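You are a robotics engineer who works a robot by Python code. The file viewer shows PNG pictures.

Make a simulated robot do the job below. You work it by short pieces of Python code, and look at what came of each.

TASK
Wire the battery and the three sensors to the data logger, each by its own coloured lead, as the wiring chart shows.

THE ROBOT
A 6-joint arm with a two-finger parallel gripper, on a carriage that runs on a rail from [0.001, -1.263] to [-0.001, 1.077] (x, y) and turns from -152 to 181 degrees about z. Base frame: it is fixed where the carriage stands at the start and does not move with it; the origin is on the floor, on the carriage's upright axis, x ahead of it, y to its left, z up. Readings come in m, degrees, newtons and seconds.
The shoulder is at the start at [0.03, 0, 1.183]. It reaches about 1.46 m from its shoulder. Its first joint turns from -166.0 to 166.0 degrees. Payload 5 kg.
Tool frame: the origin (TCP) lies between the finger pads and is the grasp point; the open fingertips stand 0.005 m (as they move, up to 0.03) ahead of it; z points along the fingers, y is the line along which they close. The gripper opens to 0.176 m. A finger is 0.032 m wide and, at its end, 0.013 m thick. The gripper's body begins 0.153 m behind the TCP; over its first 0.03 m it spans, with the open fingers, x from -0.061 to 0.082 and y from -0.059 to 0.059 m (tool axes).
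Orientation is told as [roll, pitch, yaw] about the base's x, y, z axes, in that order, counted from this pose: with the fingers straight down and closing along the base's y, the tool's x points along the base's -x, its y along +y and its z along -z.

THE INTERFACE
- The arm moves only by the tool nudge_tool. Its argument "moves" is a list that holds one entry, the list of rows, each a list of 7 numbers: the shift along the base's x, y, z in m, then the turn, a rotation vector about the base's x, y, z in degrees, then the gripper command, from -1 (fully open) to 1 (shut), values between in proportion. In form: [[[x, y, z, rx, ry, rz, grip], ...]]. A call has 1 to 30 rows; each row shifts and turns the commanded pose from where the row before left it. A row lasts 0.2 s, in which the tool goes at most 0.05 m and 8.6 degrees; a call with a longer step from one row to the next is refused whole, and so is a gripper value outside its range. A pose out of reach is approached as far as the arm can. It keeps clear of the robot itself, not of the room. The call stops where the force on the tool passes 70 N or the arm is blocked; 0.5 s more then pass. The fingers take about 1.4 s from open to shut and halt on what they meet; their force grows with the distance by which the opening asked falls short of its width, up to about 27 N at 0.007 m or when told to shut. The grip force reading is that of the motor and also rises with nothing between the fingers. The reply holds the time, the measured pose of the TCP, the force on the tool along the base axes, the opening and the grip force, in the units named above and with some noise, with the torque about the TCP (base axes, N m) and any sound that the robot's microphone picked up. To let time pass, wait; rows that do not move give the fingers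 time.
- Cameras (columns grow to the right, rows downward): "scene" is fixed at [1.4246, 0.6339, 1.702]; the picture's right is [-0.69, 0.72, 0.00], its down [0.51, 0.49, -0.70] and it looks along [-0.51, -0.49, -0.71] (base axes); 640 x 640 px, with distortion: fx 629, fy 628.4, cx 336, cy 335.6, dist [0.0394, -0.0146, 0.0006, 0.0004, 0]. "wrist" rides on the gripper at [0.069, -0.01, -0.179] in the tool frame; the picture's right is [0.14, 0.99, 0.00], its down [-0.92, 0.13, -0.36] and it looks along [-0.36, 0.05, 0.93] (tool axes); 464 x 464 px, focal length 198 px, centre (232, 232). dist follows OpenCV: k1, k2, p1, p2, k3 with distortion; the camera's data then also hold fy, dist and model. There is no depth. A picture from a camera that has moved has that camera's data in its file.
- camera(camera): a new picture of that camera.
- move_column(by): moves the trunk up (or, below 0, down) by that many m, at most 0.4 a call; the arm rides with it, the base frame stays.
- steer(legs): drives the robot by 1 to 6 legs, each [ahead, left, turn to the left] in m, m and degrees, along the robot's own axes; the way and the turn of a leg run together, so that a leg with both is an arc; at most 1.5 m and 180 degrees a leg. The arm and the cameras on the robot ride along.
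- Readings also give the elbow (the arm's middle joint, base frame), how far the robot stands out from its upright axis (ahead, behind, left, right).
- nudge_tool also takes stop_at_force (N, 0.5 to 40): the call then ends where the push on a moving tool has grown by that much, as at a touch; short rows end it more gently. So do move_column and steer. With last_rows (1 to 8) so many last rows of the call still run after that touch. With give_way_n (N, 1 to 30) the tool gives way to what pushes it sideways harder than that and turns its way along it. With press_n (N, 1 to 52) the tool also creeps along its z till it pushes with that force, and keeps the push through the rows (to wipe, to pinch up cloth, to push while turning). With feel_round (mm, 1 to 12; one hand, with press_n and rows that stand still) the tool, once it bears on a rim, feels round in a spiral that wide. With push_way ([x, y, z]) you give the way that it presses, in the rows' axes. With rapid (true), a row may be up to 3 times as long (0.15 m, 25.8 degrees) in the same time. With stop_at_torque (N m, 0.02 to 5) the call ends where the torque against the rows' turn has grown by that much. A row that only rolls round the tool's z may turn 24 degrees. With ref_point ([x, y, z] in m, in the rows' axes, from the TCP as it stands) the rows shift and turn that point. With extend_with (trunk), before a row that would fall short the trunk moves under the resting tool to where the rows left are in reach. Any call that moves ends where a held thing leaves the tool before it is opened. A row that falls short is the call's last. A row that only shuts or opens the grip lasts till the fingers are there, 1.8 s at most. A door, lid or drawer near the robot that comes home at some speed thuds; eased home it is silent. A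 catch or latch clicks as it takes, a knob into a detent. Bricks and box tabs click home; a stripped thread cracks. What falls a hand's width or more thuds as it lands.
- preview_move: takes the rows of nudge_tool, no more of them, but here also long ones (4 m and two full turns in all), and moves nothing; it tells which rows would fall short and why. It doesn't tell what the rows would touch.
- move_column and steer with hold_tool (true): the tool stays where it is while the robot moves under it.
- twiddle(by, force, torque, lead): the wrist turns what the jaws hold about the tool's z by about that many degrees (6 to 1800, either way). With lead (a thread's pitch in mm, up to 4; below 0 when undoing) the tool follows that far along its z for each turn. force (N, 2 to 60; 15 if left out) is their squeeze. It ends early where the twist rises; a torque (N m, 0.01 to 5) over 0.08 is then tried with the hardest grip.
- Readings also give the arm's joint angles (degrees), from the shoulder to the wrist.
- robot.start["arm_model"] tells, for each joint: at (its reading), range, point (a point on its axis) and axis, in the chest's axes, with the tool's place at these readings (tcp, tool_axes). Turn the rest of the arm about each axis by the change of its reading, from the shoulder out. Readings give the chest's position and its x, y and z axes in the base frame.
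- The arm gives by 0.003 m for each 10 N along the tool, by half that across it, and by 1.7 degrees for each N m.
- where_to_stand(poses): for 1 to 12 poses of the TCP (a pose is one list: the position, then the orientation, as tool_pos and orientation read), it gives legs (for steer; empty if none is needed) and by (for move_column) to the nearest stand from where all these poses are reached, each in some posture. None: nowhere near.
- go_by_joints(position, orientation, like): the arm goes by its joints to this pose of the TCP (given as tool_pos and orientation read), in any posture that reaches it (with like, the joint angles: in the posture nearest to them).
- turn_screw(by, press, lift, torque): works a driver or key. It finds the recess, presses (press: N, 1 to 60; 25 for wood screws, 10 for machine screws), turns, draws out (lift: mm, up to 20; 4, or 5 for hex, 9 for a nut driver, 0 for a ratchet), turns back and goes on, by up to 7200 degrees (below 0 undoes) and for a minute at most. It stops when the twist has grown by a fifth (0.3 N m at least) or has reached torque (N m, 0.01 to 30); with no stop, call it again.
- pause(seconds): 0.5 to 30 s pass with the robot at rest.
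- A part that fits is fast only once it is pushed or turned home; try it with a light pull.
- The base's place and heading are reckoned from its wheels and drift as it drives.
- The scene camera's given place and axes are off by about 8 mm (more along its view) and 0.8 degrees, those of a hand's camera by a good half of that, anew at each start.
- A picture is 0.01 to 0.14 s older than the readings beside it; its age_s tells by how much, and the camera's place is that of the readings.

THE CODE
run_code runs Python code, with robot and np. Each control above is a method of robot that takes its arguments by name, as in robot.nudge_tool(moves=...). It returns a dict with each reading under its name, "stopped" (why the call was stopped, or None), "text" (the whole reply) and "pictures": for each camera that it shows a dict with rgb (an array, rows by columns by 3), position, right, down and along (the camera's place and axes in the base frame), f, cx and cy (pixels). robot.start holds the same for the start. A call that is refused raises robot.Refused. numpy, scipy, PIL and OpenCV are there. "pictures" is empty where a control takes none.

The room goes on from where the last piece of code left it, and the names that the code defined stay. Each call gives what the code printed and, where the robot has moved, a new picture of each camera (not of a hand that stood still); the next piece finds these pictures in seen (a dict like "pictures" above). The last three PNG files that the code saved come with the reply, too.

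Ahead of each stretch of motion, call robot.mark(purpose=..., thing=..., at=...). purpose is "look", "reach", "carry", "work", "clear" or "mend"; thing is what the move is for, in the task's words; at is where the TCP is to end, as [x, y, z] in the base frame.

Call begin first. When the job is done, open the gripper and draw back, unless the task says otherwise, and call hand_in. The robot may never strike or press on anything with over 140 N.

Request:
begin()

```text
The code runs in /workdir/runs/start0.
time: 0.0
tool_pos: [0.5588, -0.1859, 1.1949]
orientation: [0.0, 0.1, -0.1]
ft_force: [-0.6, 0.4, 1.1]
ft_torque: [0.0, 0.01, -0.02]
grip_width: 0.1761
grasp_force: 0.0
joint angles: [19.3, 12.0, 0.0, 119.8, 0.0, 48.1, -19.3]
elbow: [0.1966, -0.0574, 1.8088]
trunk travel left (down, up): [-0.15, 0.2]
robot x, y, heading: [0.0027, 0.0004, 0.2]
stands out: [0.626, 0.247, 1.307, 1.493]
chest position: [0.0001, -0.0012, 1.1827]
chest axes: [[1.0, 0.0, 0.0], [0.0, 1.0, 0.0], [0.0, 0.0, 1.0]]
at 0 s; pictures: scene, wrist
```

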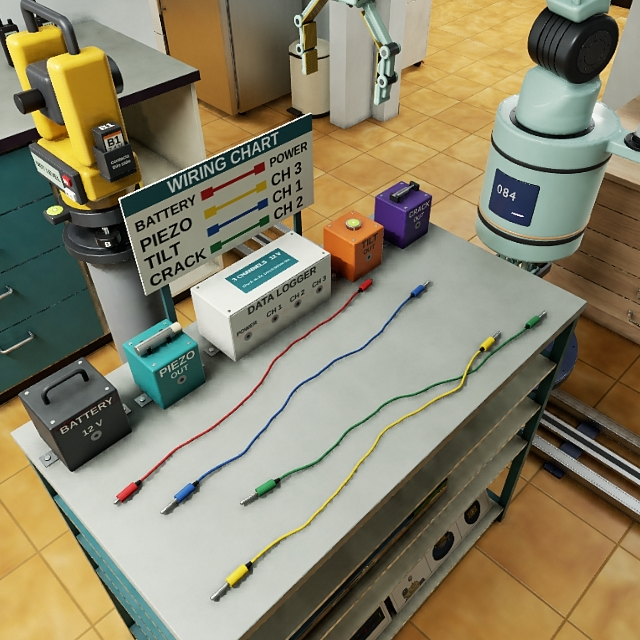

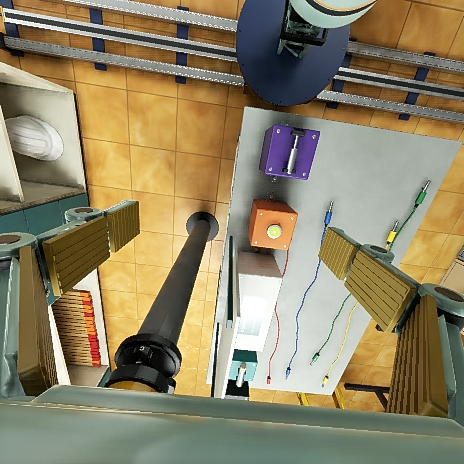

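```python
import json
from PIL import Image
s=robot.start
print(s.keys())
for k,v in s.items():
    if k!='pictures': print(k, v)
for c,p in s['pictures'].items():
    print(c,{k:(v if k!='rgb' else v.shape) for k,v in p.items()})
def save(rgb,name,box=None,sc=1):
    im=Image.fromarray(rgb)
    if box: im=im.crop(box)
    im=im.resize((int(im.width*sc),int(im.height*sc)),Image.LANCZOS)
    im.save(name)
sc0=s['pictures']['scene']; wr0=s['pictures']['wrist']
save(sc0['rgb'],'a.png',(100,100,460,400),3.5)
save(sc0['rgb'],'b.png',(0,290,320,640),3.2)
save(wr0['rgb'],'c.png',(200,90,464,410),4)
```

```text
dict_keys(['stopped', 'text', 'time', 'tool_pos', 'orientation', 'ft_force', 'ft_torque', 'grip_width', 'grasp_force', 'joint angles', 'elbow', 'trunk travel left (down, up)', 'robot x, y, heading', 'stands out', 'chest position', 'chest axes', 'pictures', 'arm_model'])
stopped None
text time: 0.0
tool_pos: [0.5588, -0.1859, 1.1949]
orientation: [0.0, 0.1, -0.1]
ft_force: [-0.6, 0.4, 1.1]
ft_torque: [0.0, 0.01, -0.02]
grip_width: 0.1761
grasp_force: 0.0
joint angles: [19.3, 12.0, 0.0, 119.8, 0.0, 48.1, -19.3]
elbow: [0.1966, -0.0574, 1.8088]
trunk travel left (down, up): [-0.15, 0.2]
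robot x, y, heading: [0.0027, 0.0004, 0.2]
stands out: [0.626, 0.247, 1.307, 1.493]
chest position: [0.0001, -0.0012, 1.1827]
chest axes: [[1.0, 0.0, 0.0], [0.0, 1.0, 0.0], [0.0, 0.0, 1.0]]
time 0.0
tool_pos [0.5588, -0.1859, 1.1949]
orientation [0.0, 0.1, -0.1]
ft_force [-0.6, 0.4, 1.1]
ft_torque [0.0, 0.01, -0.02]
grip_width 0.1761
grasp_force 0.0
joint angles [19.3, 12.0, 0.0, 119.8, 0.0, 48.1, -19.3]
elbow [0.1966, -0.0574, 1.8088]
trunk travel left (down, up) [-0.15, 0.2]
robot x, y, heading [0.0027, 0.0004, 0.2]
stands out [0.626, 0.247, 1.307, 1.493]
chest position [0.0001, -0.0012, 1.1827]
chest axes [[1.0, 0.0, 0.0], [0.0, 1.0, 0.0], [0.0, 0.0, 1.0]]
arm_model {'at': [19.32, 12.05, 0.0, 119.82, 0.0, 48.14, -19.33], 'range': [[-164.0, 164.0], [-84.0, 118.0], [0.0, 0.0], [2.0, 147.0], [-164.0, 164.0], [-115.0, 115.0], [-172.0, 172.0]], 'point': [[0.03, 0.0, -0.178], [0.03, 0.0, 0.0], [0.0684, -0.0135, 0.1906], [0.1995, -0.0594, 0.6259], [0.3336, -0.1065, 0.559], [0.5584, -0.1853, 0.3455], [0.5584, -0.1853, 0.2755]], 'axis': [[0.0, 0.0, -1.0], [0.3309, 0.9437, 0.0], [0.0, 0.0, 0.0], [0.3309, 0.9437, 0.0], [0.7028, -0.2464, -0.6673], [0.3309, 0.9437, 0.0], [0.0, 0.0, -1.0]], 'slides': [False, False, False, False, False, False, False], 'tcp': [0.5584, -0.1853, 0.0125], 'tool_axes': [[-1.0, 0.0, 0.0], [0.0, 1.0, 0.0], [0.0, 0.0, -1.0]]}
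scene {'position': array([1.4246, 0.6339, 1.702 ]), 'right': array([-0.6922,  0.7217,  0.    ]), 'down': array([ 0.5137,  0.4927, -0.7024]), 'along': array([-0.5069, -0.4862, -0.7118]), 'f': 629.0, 'cx': 336.0, 'cy': 335.6, 'fy': 628.4, 'dist': array([ 0.0394, -0.0146,  0.0006,  0.0004,  0.    ]), 'model': 'radial', 'age_s': 0.1, 'rgb': (640, 640, 3)}
wrist {'position': array([ 0.4898, -0.1957,  1.3736]), 'right': array([-0.138 ,  0.9904, -0.0014]), 'down': array([0.9232, 0.1291, 0.3621]), 'along': array([ 0.3588,  0.0487, -0.9321]), 'f': 197.7, 'cx': 232.0, 'cy': 232.0, 'age_s': 0.028, 'rgb': (464, 464, 3)}
at 0 s; pictures: a.png, b.png, c.png
```

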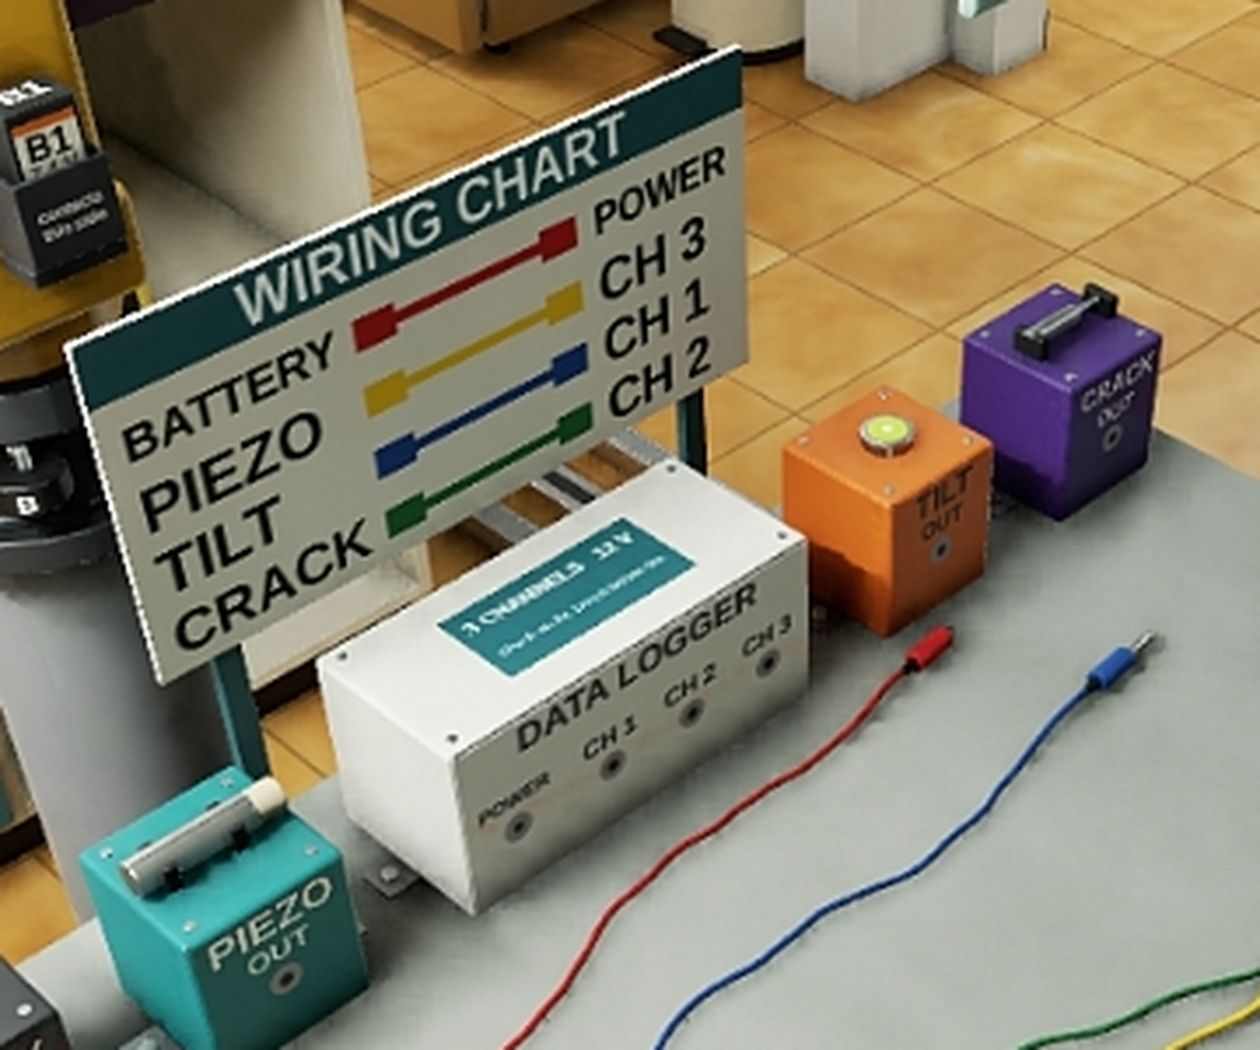

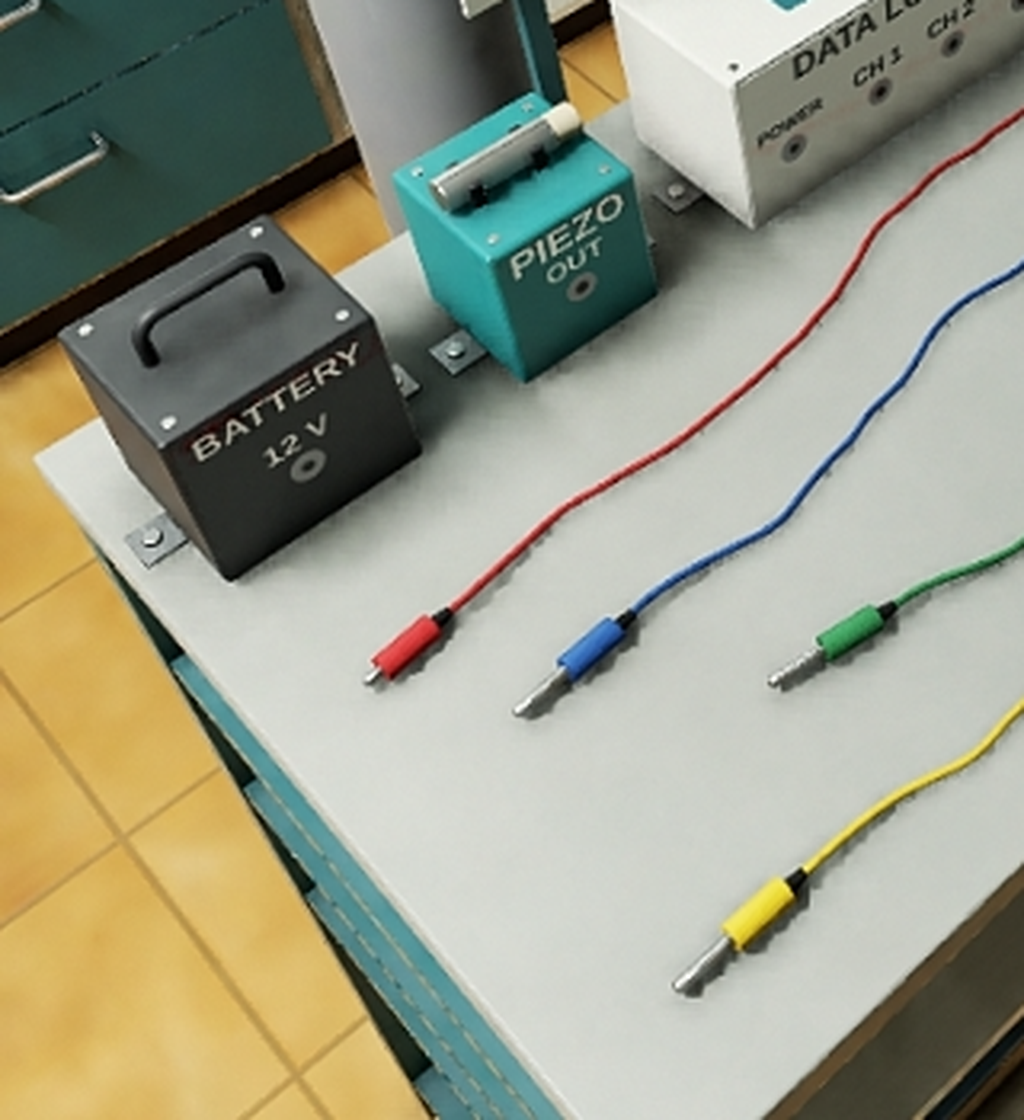

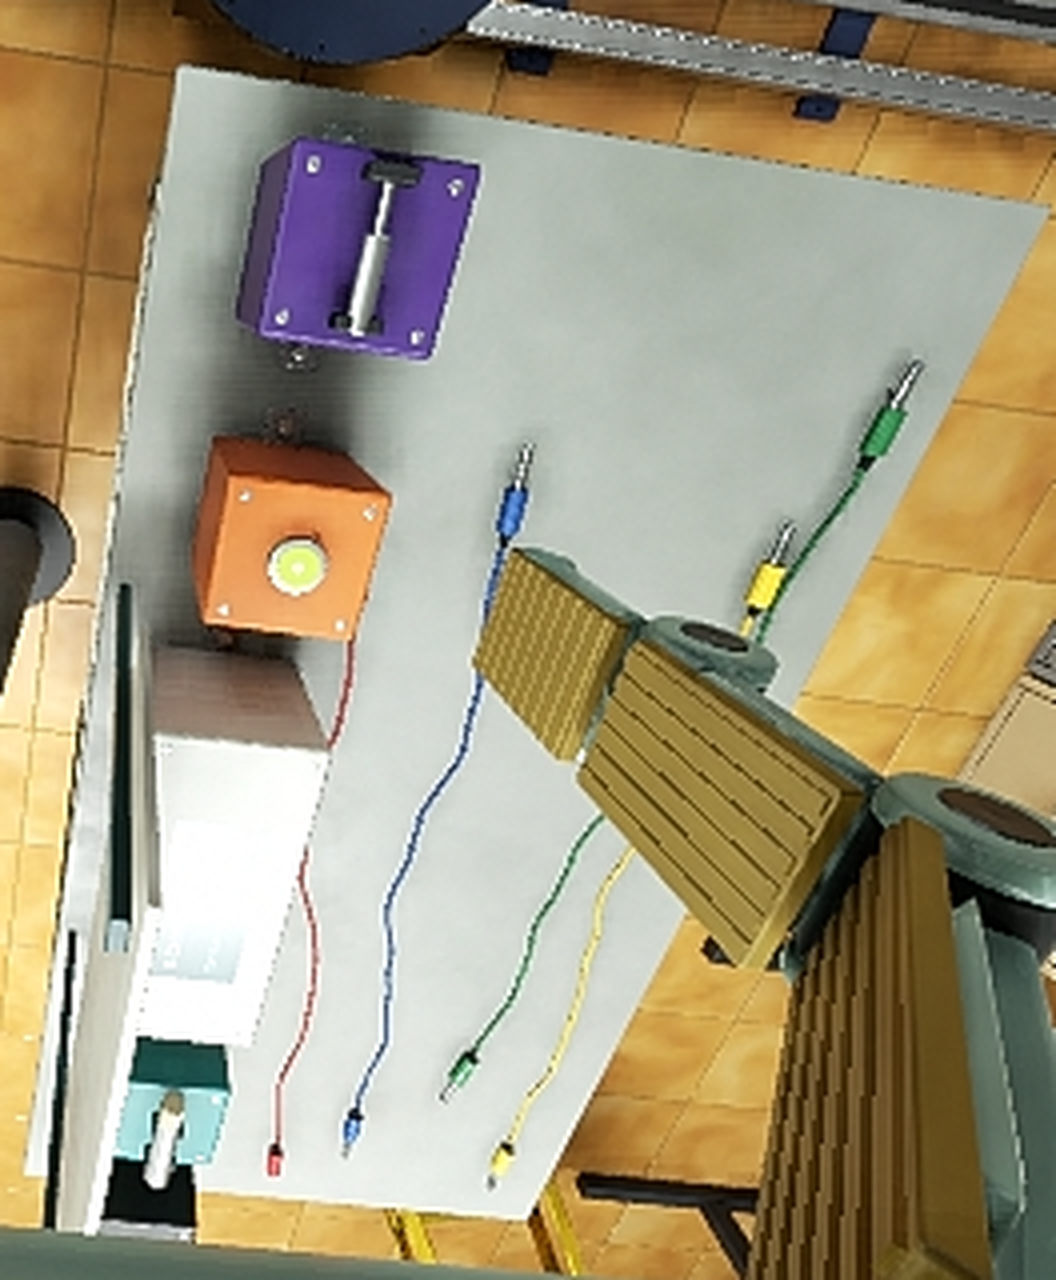

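```python
import cv2
ims=[]
for i in range(12):
    r=robot.camera(camera='scene'); ims.append(r['pictures']['scene']['rgb'].astype(float))
avg=np.mean(ims,0).round().astype(np.uint8)
print(np.std(ims,0).mean())
S0=dict(sc0); S0['rgb']=avg
save(avg,'a.png',(210,235,320,305),10)
src=np.float32([[225,278],[277,248],[299,262],[246,293]])
M=cv2.getPerspectiveTransform(src,np.float32([[50,50],[950,50],[950,450],[50,450]]))
save(cv2.warpPerspective(avg,M,(1000,500),flags=cv2.INTER_CUBIC),'b.png')
save(avg,'c.png',(330,250,590,400),4.5)
print(r['text'])
```

```text
0.7142996549890206
taken
at 0 s; pictures: a.png, b.png, c.png
```

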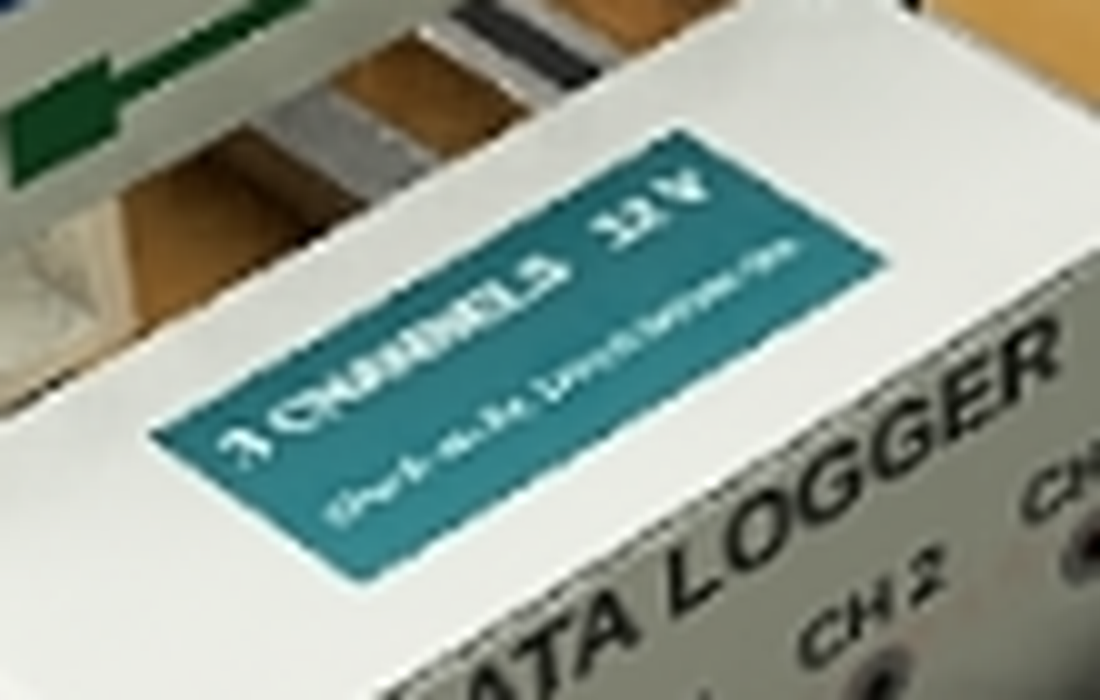

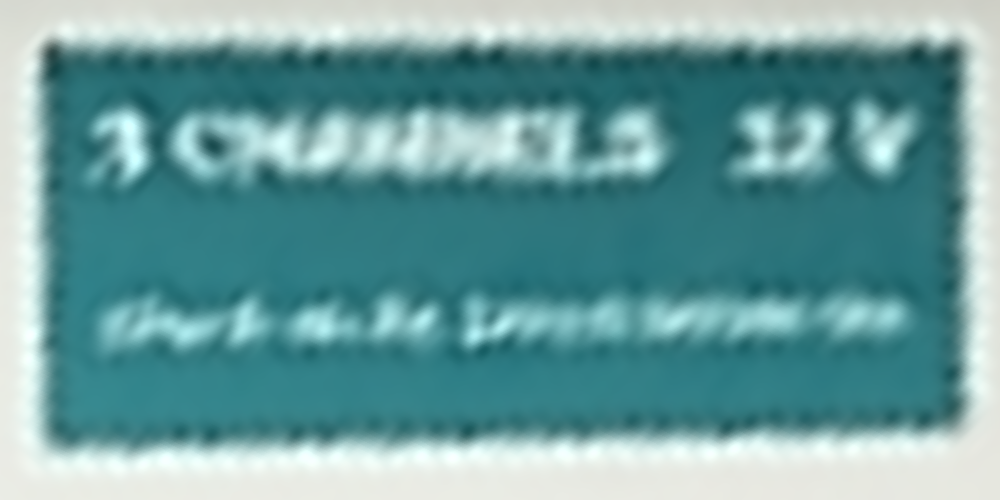

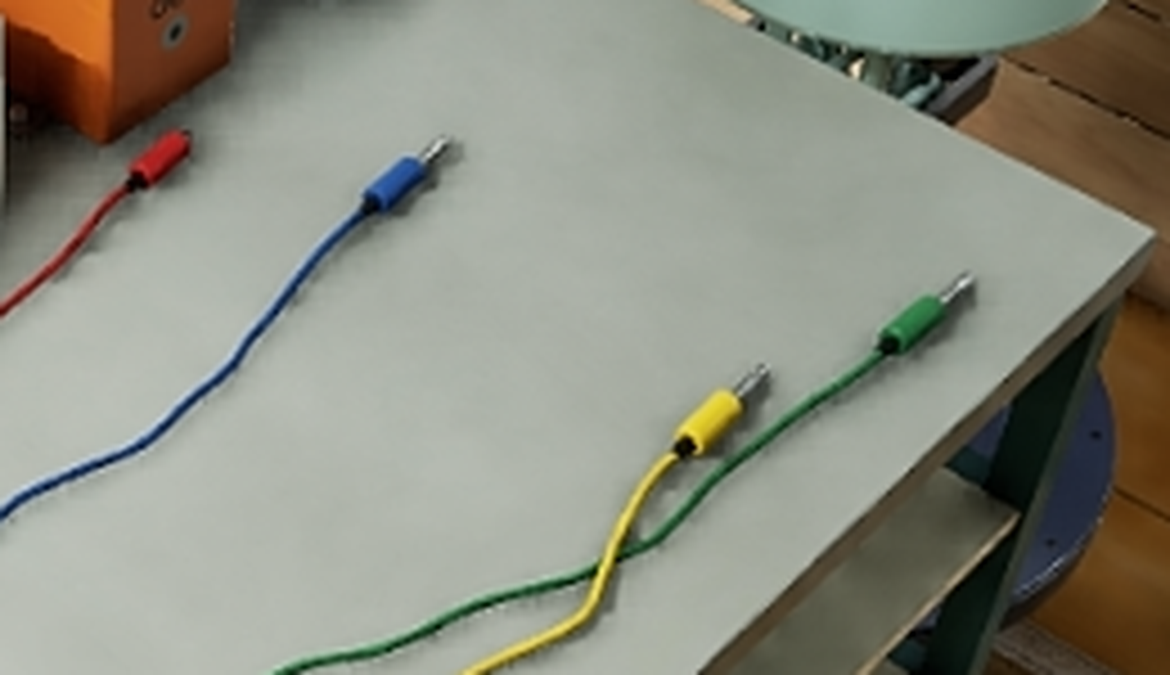

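```python
from scipy.spatial.transform import Rotation as Rot
from scipy.optimize import least_squares
np.set_printoptions(precision=4,suppress=True,linewidth=160)
def camR(p):
    R=np.array([p['right'],p['down'],p['along']],float).T
    U,_,Vt=np.linalg.svd(R); return U@Vt
def Kof(p): return np.array([[p['f'],0,p['cx']],[0,p.get('fy',p['f']),p['cy']],[0,0,1.]])
def ray(p,uv):
    d=p.get('dist',np.zeros(5))
    x=cv2.undistortPoints(np.array([[uv]],float),Kof(p),np.array(d,float))[0,0]
    v=camR(p)@np.array([x[0],x[1],1.]); return np.array(p['position'],float),v/np.linalg.norm(v)
def proj(p,X):
    X=np.atleast_2d(np.array(X,float)); Y=(X-p['position'])@camR(p)
    uv,_=cv2.projectPoints(Y,np.zeros(3),np.zeros(3),Kof(p),np.array(p.get('dist',np.zeros(5)),float))
    return uv[:,0].squeeze()
def onplane(p,uv,val,ax=2):
    o,d=ray(p,uv); return o+d*(val-o[ax])/d[ax]
def tri(obs):
    A=np.zeros((3,3));b=np.zeros(3);L=[]
    for p,uv in obs:
        o,d=ray(p,uv);P=np.eye(3)-np.outer(d,d);A+=P;b+=P@o;L.append((o,P))
    X=np.linalg.solve(A,b); return X,[round(float(np.linalg.norm(P@(X-o))),4) for o,P in L]
ims=[robot.camera(camera='wrist')['pictures']['wrist'] for i in range(8)]
W0=dict(ims[0]); W0['rgb']=np.mean([i['rgb'] for i in ims],0).round().astype(np.uint8)
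print([i['position'] for i in ims])
from PIL import ImageDraw
def zoom(p,name,box,sc,grid=10,pts=None):
    rgb=p['rgb'] if isinstance(p,dict) else p
    im=Image.fromarray(rgb).crop(box); im=im.resize((int(im.width*sc),int(im.height*sc)),Image.BICUBIC)
    d=ImageDraw.Draw(im)
    if grid:
        for u in range((box[0]//grid+1)*grid,box[2],grid):
            x=(u-box[0]+.5)*sc; d.line([x,0,x,8],fill=(255,0,0)); d.text((x+2,8),str(u),fill=(255,0,0))
        for v in range((box[1]//grid+1)*grid,box[3],grid):
            y=(v-box[1]+.5)*sc; d.line([0,y,8,y],fill=(255,0,0)); d.text((10,y-4),str(v),fill=(255,0,0))
    if pts is not None:
        for q in np.atleast_2d(pts):
            x=(q[0]-box[0]+.5)*sc;y=(q[1]-box[1]+.5)*sc
            d.line([x-5,y,x+5,y],fill=(255,0,255));d.line([x,y-5,x,y+5],fill=(255,0,255))
    im.save(name)
def z2p(x,y,box,sc): return (box[0]+x/sc-.5, box[1]+y/sc-.5)
Wb=((200,90),4); Sa=((100,100),3.5); Sb=((0,290),3.2); Sc=((330,250),4.5)
pairs={
'blue near':((Sc,394,183),(Wb,513,513)),
'green near':((Sc,913,322),(Wb,884,433)),
'yellow near':((Sc,711,421),(Wb,767,585)),
'green far':((Sb,851,632),(Wb,461,1074)),
'yellow far':((Sb,759,912),(Wb,501,1163)),
'blue far':((Sb,592,647),(Wb,351,1133)),
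'red far':((Sb,406,646),(Wb,275,1163)),
'table corner':((Sc,1155,233),(Wb,1050,209)),
'level':((Sa,887,432),(Wb,298,567)),
'tilt scr1':((Sa,969,440),(Wb,370,514)),
'tilt scr2':((Sa,890,490),(Wb,340,625)),
'tilt scr3':((Sa,804,440),(Wb,223,610)),
'tilt scr4':((Sa,884,393),(Wb,244,496)),
'crack scr1':((Sa,1140,333),(Wb,455,187)),
'crack scr2':((Sa,1071,377),(Wb,417,337)),
'crack scr3':((Sa,984,334),(Wb,281,317)),
'crack scr4':((Sa,1056,292),(Wb,313,163)),
'logger corner':((Sa,807,537),(Wb,331,750)),
}
for k,(a,b) in pairs.items():
    print(k,tri([(S0,z2p(a[1],a[2],*a[0])),(W0,z2p(b[1],b[2],*b[0]))]))
```

```text
[array([ 0.4898, -0.1957,  1.3736]), array([ 0.4898, -0.1957,  1.3736]), array([ 0.4898, -0.1957,  1.3736]), array([ 0.4898, -0.1957,  1.3736]), array([ 0.4898, -0.1957,  1.3736]), array([ 0.4898, -0.1957,  1.3736]), array([ 0.4898, -0.1957,  1.3736]), array([ 0.4898, -0.1957,  1.3736])]
blue near (array([0.6123, 0.0846, 0.8546]), [0.0008, 0.0008])
green near (array([0.5275, 0.3035, 0.8567]), [0.0043, 0.0043])
yellow near (array([0.6392, 0.275 , 0.8572]), [0.0027, 0.0027])
green far (array([1.1346, 0.2035, 0.8626]), [0.0032, 0.0032])
yellow far (array([1.2502, 0.277 , 0.8626]), [0.002, 0.002])
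blue far (array([1.224 , 0.1216, 0.8641]), [0.0038, 0.0038])
red far (array([1.2819, 0.0586, 0.8619]), [0.0018, 0.0018])
table corner (array([0.3876, 0.3459, 0.8454]), [0.0065, 0.0065])
level (array([ 0.6357, -0.0777,  0.9523]), [0.0018, 0.0018])
tilt scr1 (array([ 0.6014, -0.0431,  0.9459]), [0.0011, 0.0011])
tilt scr2 (array([ 0.6702, -0.0435,  0.947 ]), [0.0019, 0.0019])
tilt scr3 (array([ 0.6696, -0.1134,  0.9469]), [0.0029, 0.0029])
tilt scr4 (array([ 0.6001, -0.114 ,  0.9446]), [0.0027, 0.0027])
crack scr1 (array([ 0.4347, -0.0437,  0.941 ]), [0.002, 0.002])
crack scr2 (array([ 0.5055, -0.0428,  0.9429]), [0.0006, 0.0006])
crack scr3 (array([ 0.5048, -0.1143,  0.9409]), [0.0004, 0.0004])
crack scr4 (array([ 0.4328, -0.1142,  0.9387]), [0.0009, 0.0009])
logger corner (array([ 0.747 , -0.0344,  0.9618]), [0.002, 0.002])
at 0 s; pictures: none, as the robot has not moved
```

```python
def sp(Z,x,y): return z2p(x,y,*Z)
socks={'CRACK':sp(Sa,1112,437),'TILT':sp(Sa,940,550),'CH3':sp(Sa,768,663),'CH2':sp(Sa,692,712),'CH1':sp(Sa,613,765),'POWER':sp(Sa,518,827),'PIEZO':sp(Sa,286,978),'BATT':sp(Sb,308,466)}
for k,uv in socks.items(): print(k,np.round(uv,1),onplane(S0,uv,-0.034,1))
for n,uv in {'logger bottom':sp(Sa,474,914),'logger top':sp(Sa,455,762),'piezo bot':sp(Sb,526,382),'piezo bot2':sp(Sb,657,295),'batt bot':sp(Sb,230,581),'batt bot2':sp(Sb,421,455),'batt top':sp(Sb,166,446),'tilt bot':sp(Sa,886,636),'crack bot':sp(Sa,1059,520)}.items(): print(n,onplane(S0,uv,-0.034,1))
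print('chart',[onplane(S0,sp(Sa,*q),-0.15,1) for q in [(68,347),(740,45),(160,683),(748,360)]])
print('table',[onplane(S0,q,0.852) for q in [(10,433),(587,302),(205,640)]])
for n,a in {'redF':[(366,684),(381,669),(434,624),(452,611)],'blueF':[(514,714),(565,670),(618,626),(636,612)],'greenF':[(769,684),(822,650),(879,615),(897,604)],'yellowF':[(674,990),(731,939),(788,886),(806,871)]}.items():
    P=np.array([onplane(S0,sp(Sb,*q),0.861) for q in a]); d=P[0]-P[3]
    print(n,P[1],np.linalg.norm(np.diff(P,axis=0),axis=1),np.degrees(np.arctan2(d[1],d[0])))
for n,a in {'redN':[(190,132),(184,138),(140,177),(128,187)],'blueN':[(448,139),(417,164),(374,201),(361,211)],'greenN':[(970,275),(937,303),(891,341),(880,352)],'yellowN':[(765,367),(734,398),(688,443),(677,454)]}.items():
    P=np.array([onplane(S0,sp(Sc,*q),0.856) for q in a]); d=P[0]-P[3]
    print(n,P[1],np.linalg.norm(np.diff(P,axis=0),axis=1),np.degrees(np.arctan2(d[1],d[0])))
zoom(S0,'a.png',(280,0,420,120),8)
zoom(W0,'b.png',(0,160,464,464),2.6,20)
# rectified top view
def topview(p,name,z=0.855,xr=(0.35,1.4),yr=(-0.2,0.4),res=0.001):
    xs=np.arange(xr[1],xr[0],-res); ys=np.arange(yr[0],yr[1],res)
    X,Y=np.meshgrid(xs,ys); uv=proj(p,np.c_[X.ravel(),Y.ravel(),np.full(X.size,z)]).reshape(*X.shape,2).astype(np.float32)
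    im=Image.fromarray(cv2.remap(p['rgb'],uv[...,0],uv[...,1],cv2.INTER_CUBIC)); d=ImageDraw.Draw(im)
    st=0.1 if res>0.0004 else 0.01
    for x in np.arange(np.ceil(xr[0]/st)*st,xr[1],st):
        u=(xr[1]-x)/res; d.line([u,0,u,10],fill=(255,0,0)); d.text((u+2,10),'%.2f'%x,fill=(255,0,0))
    for y in np.arange(np.ceil(yr[0]/st)*st,yr[1],st):
        v=(y-yr[0])/res; d.line([0,v,10,v],fill=(255,0,0)); d.text((12,v-4),'%.2f'%y,fill=(255,0,0))
    im.save(name)
topview(S0,'c.png',res=0.0008)
```

```text
CRACK [417.2 224.4] [ 0.4693 -0.034   0.8848]
TILT [368.1 256.6] [ 0.6321 -0.034   0.8874]
CH3 [318.9 288.9] [ 0.7765 -0.034   0.8897]
CH2 [297.2 302.9] [ 0.8352 -0.034   0.8913]
CH1 [274.6 318.1] [ 0.8932 -0.034   0.8914]
POWER [247.5 335.8] [ 0.9592 -0.034   0.8926]
PIEZO [181.2 378.9] [ 1.1046 -0.034   0.8956]
BATT [ 95.8 435.1] [ 1.2649 -0.034   0.8976]
logger bottom [ 0.9942 -0.034   0.8537]
logger top [ 0.9904 -0.034   0.9606]
piezo bot [ 1.1488 -0.034   0.8553]
piezo bot2 [ 1.0628 -0.034   0.853 ]
batt bot [ 1.3188 -0.034   0.8581]
batt bot2 [ 1.2132 -0.034   0.8547]
batt top [ 1.3155 -0.034   0.9641]
tilt bot [ 0.6782 -0.034   0.849 ]
crack bot [ 0.5169 -0.034   0.8459]
chart [array([ 1.0697, -0.15  ,  1.1804]), array([ 0.6726, -0.15  ,  1.1751]), array([ 1.0722, -0.15  ,  0.993 ]), array([ 0.6738, -0.15  ,  0.9862])]
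table [array([ 1.3491, -0.1763,  0.852 ]), array([0.4053, 0.3487, 0.852 ]), array([1.3291, 0.3105, 0.852 ])]
redF [1.2956 0.0618 0.861 ] [0.0092 0.0304 0.0098] 4.796574089302554
blueF [1.2373 0.1241 0.861 ] [0.0294 0.0311 0.0105] 2.0279081310859315
greenF [1.148  0.2027 0.861 ] [0.0289 0.0316 0.0101] -9.424171608850958
yellowF [1.2643 0.2784 0.861 ] [0.0296 0.0313 0.0097] -0.7398433337779177
redN [ 0.6565 -0.0043  0.856 ] [0.0052 0.0343 0.0088] -173.79728705219333
blueN [0.5968 0.0844 0.856 ] [0.0236 0.0333 0.0093] -177.79350223666495
greenN [0.5144 0.3028 0.856 ] [0.0253 0.034  0.009 ] 178.09847106248353
yellowN [0.623  0.2725 0.856 ] [0.0245 0.0349 0.0083] -177.9521566368802
at 0 s; pictures: a.png, b.png, c.png
```

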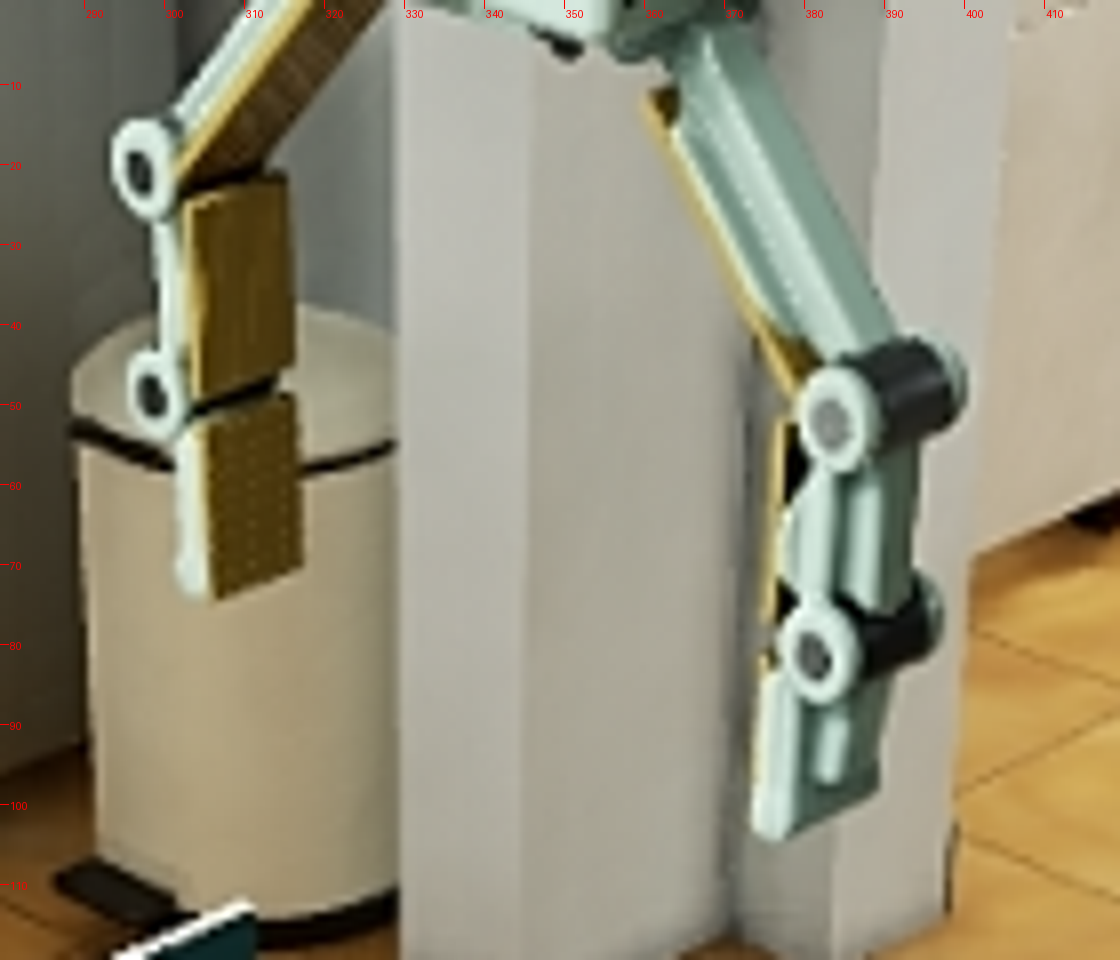

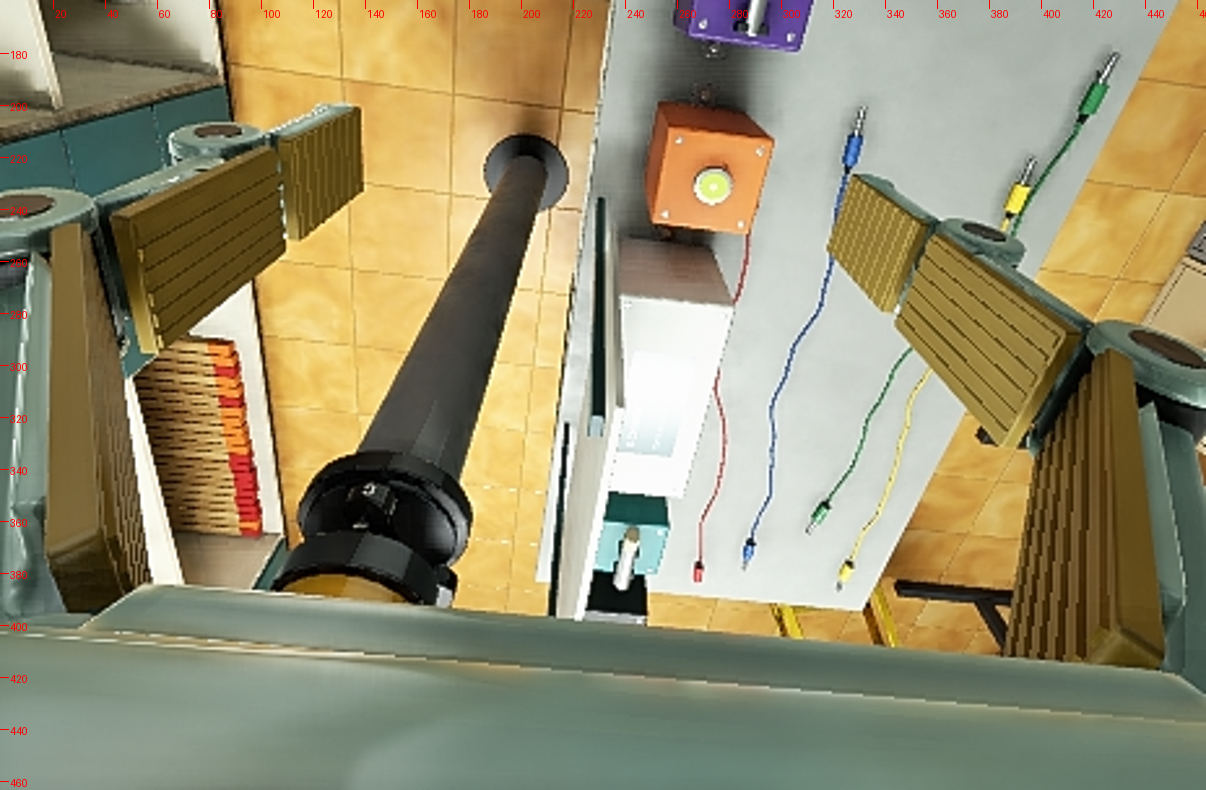

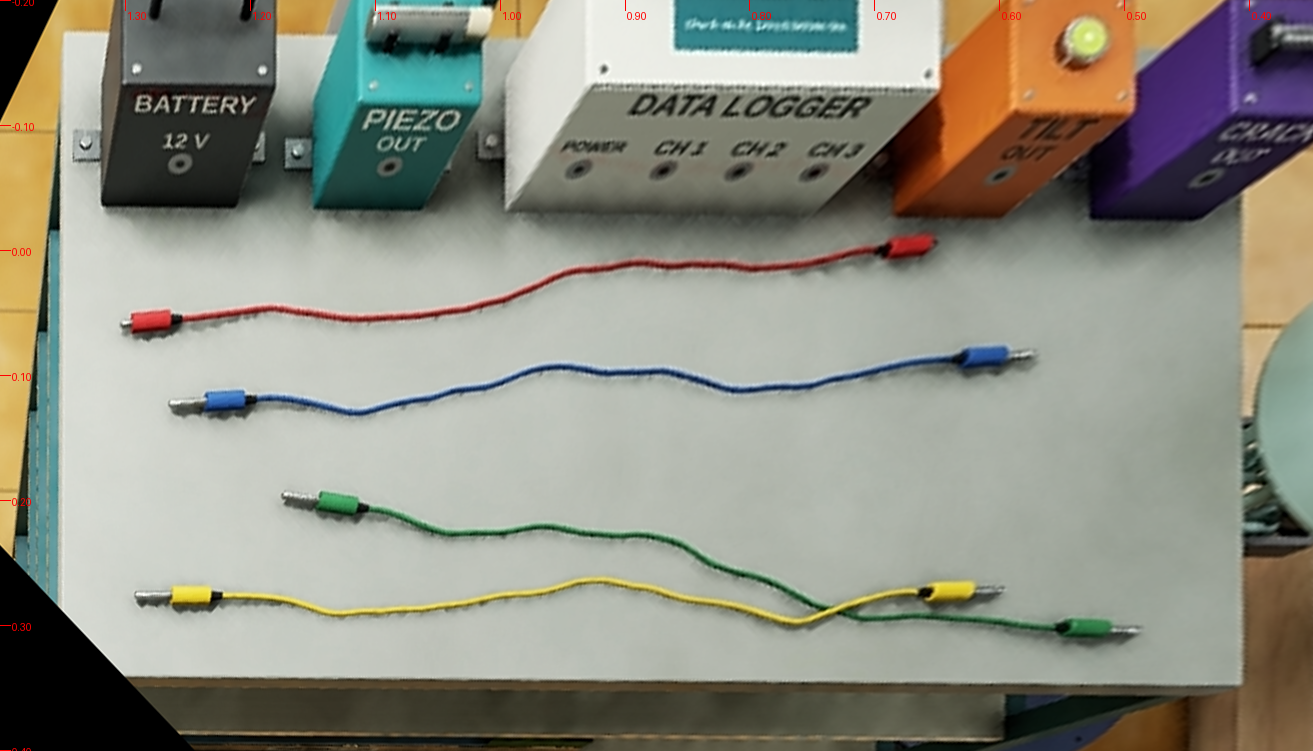

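```python
from scipy.spatial.transform import Slerp
from scipy.interpolate import CubicSpline, PchipInterpolator
R0=np.diag([-1.,1,-1])
def ori2R(o): return Rot.from_euler('xyz',o,degrees=True).as_matrix()@R0
def R2ori(R): return Rot.from_matrix(R@R0.T).as_euler('xyz',degrees=True)
def G(w): return float(np.clip(1-2*w/0.176,-1,1))
def toolR(psi,th,phi=0):
    # psi heading of pin, th lean back towards the lead, phi roll about the pin
    a=np.array([np.cos(np.radians(psi)),np.sin(np.radians(psi)),0]); dn=np.array([0,0,-1.]); t=np.radians(th)
    z=np.sin(t)*a+np.cos(t)*dn; x=-np.cos(t)*a+np.sin(t)*dn
    return Rot.from_rotvec(a*np.radians(phi)).as_matrix()@np.array([x,np.cross(z,x),z]).T
AM=s['arm_model']; JI=[0,1,3,4,5,6]
def fk(q,chest=np.array([0,0,1.1827]),links=False):
    R=np.eye(3);t=np.zeros(3);pts=[]
    for i in JI:
        ax=np.array(AM['axis'][i]);ax=ax/np.linalg.norm(ax);p=np.array(AM['point'][i])
        pts.append(R@p+t+chest)
        Ri=Rot.from_rotvec(ax*np.radians(q[i]-AM['at'][i])).as_matrix()
        t=R@(p-Ri@p)+t;R=R@Ri
    P=R@np.array(AM['tcp'])+t+chest; RR=R@np.array(AM['tool_axes']).T
    return (P,RR,pts) if links else (P,RR)
def ik(P,R,q0,chest=np.array([0,0,1.1827])):
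    def f(v):
        q=np.zeros(7);q[JI]=v;p,r=fk(q,chest); return np.r_[(p-P)*1000,Rot.from_matrix(r@R.T).as_rotvec()*300]
    r=least_squares(f,np.array(q0,float)[JI]);q=np.zeros(7);q[JI]=r.x;return q.round(1),round(float(np.linalg.norm(r.fun)),2)
ST={'P':np.array(s['tool_pos']),'R':ori2R(s['orientation']),'g':-1.0,'r':s}
LOG=[]
def upd(r,cmd=None):
    ST['r']=r; ST['mP']=np.array(r['tool_pos']); ST['mR']=ori2R(r['orientation'])
    if cmd is None or r['stopped']: ST['P']=ST['mP'].copy(); ST['R']=ST['mR'].copy()
    else: ST['P'],ST['R']=cmd
    LOG.append({k:v for k,v in r.items() if k!='pictures'})
def mkrows(wps,vmax=0.042,wmax=7.5,ramp=2.5,P0=None,R0_=None,g0=None,nmin=2):
    # wps: list of (P,R,g); smooth curve through them, eased at both ends
    P0=ST['P'] if P0 is None else P0; Rs=ST['R'] if R0_ is None else R0_; g0=ST['g'] if g0 is None else g0
    Ps=np.array([P0]+[w[0] for w in wps],float); Rr=Rot.from_matrix([Rs]+[w[1] for w in wps]); gs=[g0]+[w[2] for w in wps]
    seg=[max(np.linalg.norm(Ps[i+1]-Ps[i])/vmax,np.degrees((Rr[i+1]*Rr[i].inv()).magnitude())/wmax,1e-3) for i in range(len(wps))]
    u=np.r_[0,np.cumsum(seg)]; pc=PchipInterpolator(u,Ps); sl=Slerp(u,Rr)
    uu=np.linspace(0,u[-1],400); PP=pc(uu); RR=sl(uu)
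    c=np.r_[0,np.cumsum(np.maximum(np.linalg.norm(np.diff(PP,axis=0),axis=1)/vmax,np.degrees((RR[1:]*RR[:-1].inv()).magnitude())/wmax)+1e-9)]
    n=nmin
    while True:
        k=np.arange(n)+.5; v=np.minimum(1,np.minimum(k,n-k)/ramp+0.05)
        if v.sum()>=c[-1]: break
        n+=1
    ui=np.clip(np.interp(np.r_[0,np.cumsum(v)]/v.sum()*c[-1],c,uu),0,u[-1]); PP=pc(ui); RR=sl(ui); gg=np.interp(ui,u,gs)
    rows=[list(map(float,np.r_[PP[i+1]-PP[i],(RR[i+1]*RR[i].inv()).as_rotvec(degrees=True),gg[i+1]])) for i in range(n)]
    return rows,PP,RR
def run(rows,show=True,**kw):
    P=ST['P'].copy();R=ST['R'].copy()
    for w in rows: P=P+np.array(w[:3]); R=Rot.from_rotvec(w[3:6],degrees=True).as_matrix()@R
    r=robot.nudge_tool(moves=[rows],**kw); ST['g']=rows[-1][6]; upd(r,(P,R))
    if show:
        print(r['text']); print('cmd',P,'err mm',(ST['mP']-P)*1000,'deg',Rot.from_matrix(ST['mR']@R.T).as_rotvec(degrees=True))
    return r
def go(wps,show=True,kw={},**k):
    rows,_,_=mkrows(wps,**k); assert len(rows)<=30,len(rows)
    return run(rows,show,**kw)
q0=[0,70,0,30,0,50,0]
TIP=0.03
for th in (20,22,24,26,28):
    R=toolR(5,th); tipc=np.array([1.279,0.060,0.853+0.016*np.sin(np.radians(th))]); P=tipc-TIP*R[:,2]
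    print(th,P,ik(P,R,q0))
    row=[list(map(float,np.r_[P-ST['P'],Rot.from_matrix(R@ST['R'].T).as_rotvec(degrees=True),0.5]))]
    print('   ',robot.preview_move(moves=[row])['text'])
for phi in (20,25,30):
    R=toolR(-90,25,phi); P=np.array([1.265,-0.016,0.893])-TIP*R[:,2]
    print(phi,R[:,2],ik(P,R,[0,70,0,30,0,50,90]))
```

```text
20 [1.2688 0.0591 0.8867] (array([-2.5, 85.2,  0. ,  9.4,  0.9, 65.1, -2.7]), 1.95)
    would fall short: row 1 (row 1: the arm is stretched; short by 0.006 m and 0.0 degrees; another posture of the arm reaches the last pose; with extend_with the robot looks for a place from which the rows are in reach)
22 [1.2678 0.059  0.8868] (array([-2.5, 79.2,  0. , 24.2,  1.2, 54.7, -3. ]), 0.0)
    every row is in reach
24 [1.2668 0.0589 0.8869] (array([-2.5, 76.2,  0. , 31.8,  1.4, 48. , -3.3]), 0.0)
    every row is in reach
26 [1.2659 0.0589 0.887 ] (array([-2.4, 74.2,  0. , 37.3,  1.7, 42.6, -3.6]), 0.0)
    every row is in reach
28 [1.265  0.0588 0.887 ] (array([-2.4, 72.6,  0. , 41.9,  2. , 37.6, -3.9]), 0.0)
    every row is in reach
20 [ 0.31   -0.4226 -0.8517] (array([ -7. ,  85.1,   0. ,   9.4, -28.9,  70.5, 107.5]), 5.0)
25 [ 0.383  -0.4226 -0.8214] (array([ -7.2,  76.6,   0. ,  30.9, -34.3,  56. , 118.2]), 0.0)
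30 [ 0.4532 -0.4226 -0.7849] (array([ -7.3,  72.6,   0. ,  42.2, -41.1,  46.5, 128.2]), 0.0)
at 0 s; pictures: scene, wrist
```

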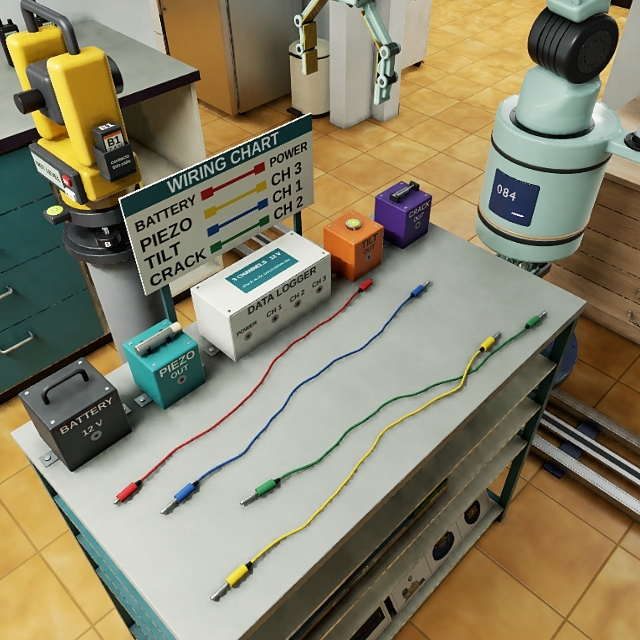

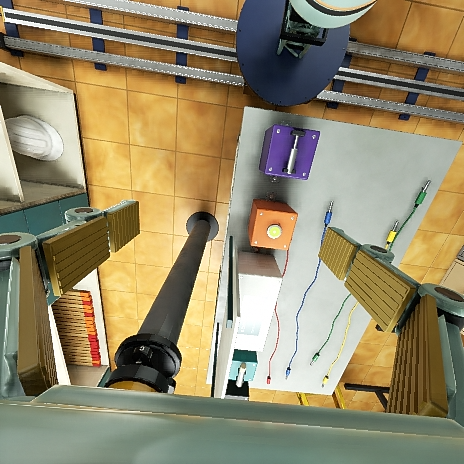

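```python
VIEWS={}
def snap(name,n=4,scene=True):
    ps=[robot.camera(camera='wrist')['pictures']['wrist'] for i in range(n)]
    w=dict(ps[-1]); w['rgb']=np.mean([i['rgb'] for i in ps],0).round().astype(np.uint8)
    v={'w':w,'P':ST['mP'].copy(),'R':ST['mR'].copy(),'gw':ST['r']['grip_width']}
    if scene:
        ps=[robot.camera(camera='scene')['pictures']['scene'] for i in range(n)]
        c=dict(ps[-1]); c['rgb']=np.mean([i['rgb'] for i in ps],0).round().astype(np.uint8); v['s']=c
    VIEWS[name]=v; return v
VIEWS['v0']={'w':W0,'s':S0,'P':np.array(s['tool_pos']),'R':ori2R(s['orientation']),'gw':0.1761}
robot.mark(purpose='reach',thing='red lead, plug for the battery',at=[1.267,0.059,0.887])
r=go([([0.61,-0.04,1.18],toolR(1,2),G(0.125)),([0.70,0.05,1.12],toolR(2,5),G(0.08)),([0.86,0.085,1.03],toolR(3,10),G(0.032))])
v=snap('v1'); zoom(v['w'],'a.png',(0,0,464,464),2.5,20)
```

```text
time: 3.6
tool_pos: [0.859, 0.0849, 1.0318]
orientation: [0.2, -10.1, 3.3]
ft_force: [-1.0, 0.4, 0.6]
ft_torque: [0.0, 0.03, 0.01]
grip_width: 0.0316
grasp_force: 0.0
joint angles: [-5.9, 36.7, 0.0, 100.9, -0.5, 32.2, 3.0]
elbow: [0.4513, 0.0432, 1.6762]
joints allow a turn about the tool's z of: [170.0, -170.0]
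trunk travel left (down, up): [-0.15, 0.2]
robot x, y, heading: [0.0027, 0.0004, 0.2]
stands out: [0.891, 0.247, 1.307, 1.493]
chest position: [0.0002, -0.0013, 1.1827]
chest axes: [[1.0, 0.0, -0.0001], [0.0, 1.0, 0.0001], [0.0001, -0.0001, 1.0]]
cmd [0.86  0.085 1.03 ] err mm [-1.  -0.1  1.8] deg [ 0.2021 -0.089   0.3349]
at 4 s; pictures: scene, wrist, a.png
```

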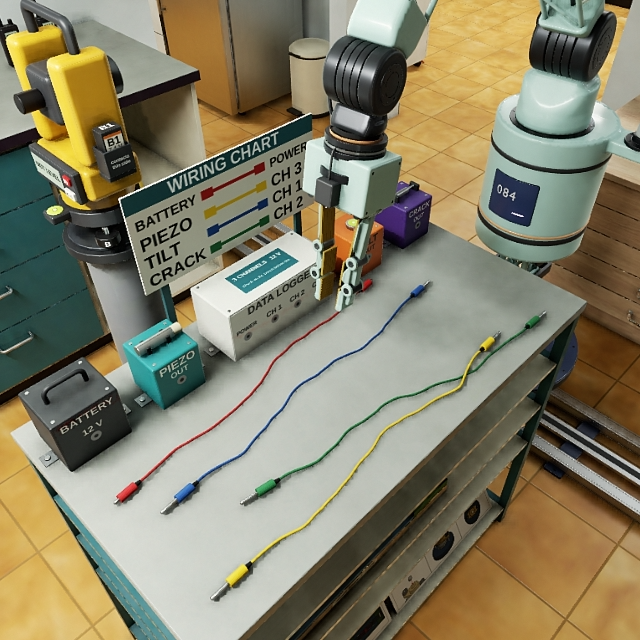

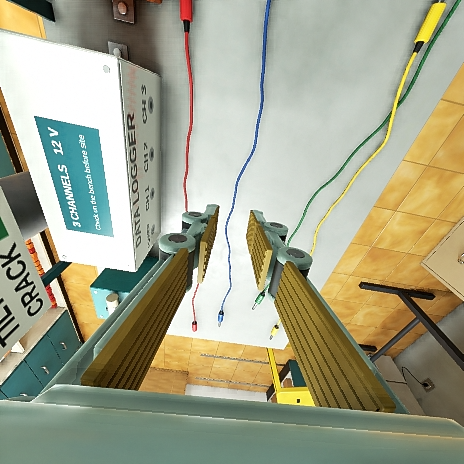

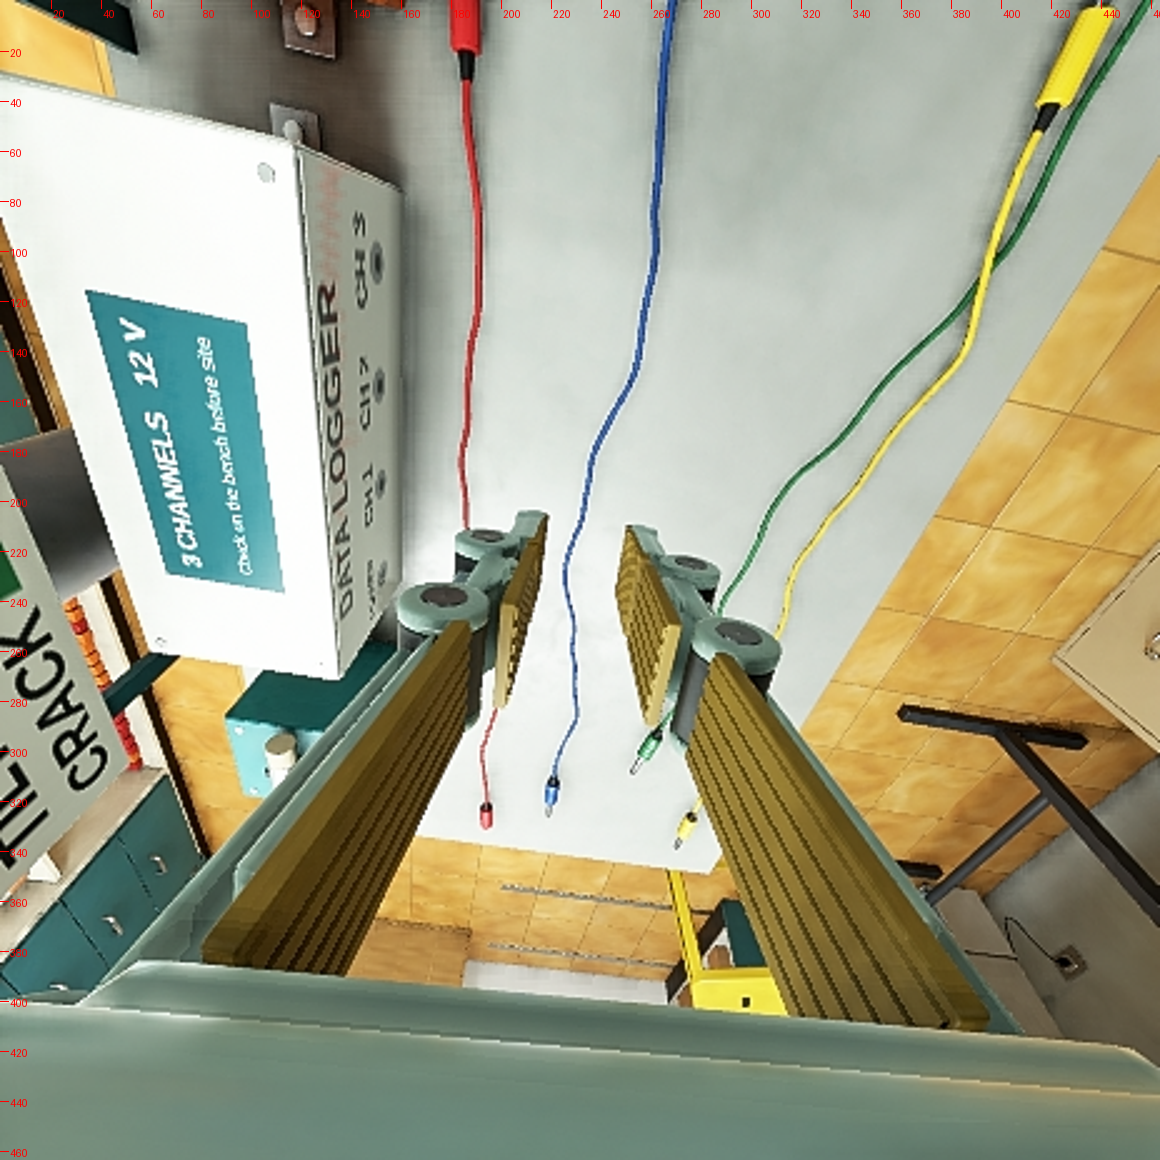

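```python
R=toolR(4,23); Pg=np.array([1.267,0.059,0.887]); Pp=Pg-0.04*R[:,2]
r=go([([1.12,0.068,0.985],toolR(4,19),G(0.032)),(Pp,R,G(0.032))])
v=snap('v2'); zoom(v['w'],'a.png',(0,0,464,464),2.5,20); zoom(v['w'],'b.png',(180,170,290,280),10); zoom(v['s'],'c.png',(60,400,190,530),8)
```

```text
time: 6.5
tool_pos: [1.2505, 0.0573, 0.9232]
orientation: [-0.2, -22.7, 4.3]
ft_force: [0.6, 0.1, -0.8]
ft_torque: [0.02, -0.04, 0.0]
grip_width: 0.0316
grasp_force: 0.1
joint angles: [-2.6, 72.4, 0.0, 36.0, 0.7, 49.0, -2.1]
elbow: [0.6601, 0.0258, 1.3353]
joints allow a turn about the tool's z of: [170.0, -170.0]
trunk travel left (down, up): [-0.15, 0.2]
robot x, y, heading: [0.0027, 0.0004, 0.2]
stands out: [1.278, 0.247, 1.307, 1.493]
chest position: [0.0001, -0.0012, 1.1828]
chest axes: [[1.0, 0.0, 0.0], [0.0, 1.0, 0.0], [0.0, 0.0, 1.0]]
cmd [1.2514 0.0579 0.9238] err mm [-0.9088 -0.6098 -0.6202] deg [-0.2055  0.2859  0.2223]
at 6 s; pictures: scene, wrist, a.png, b.png, c.png
```

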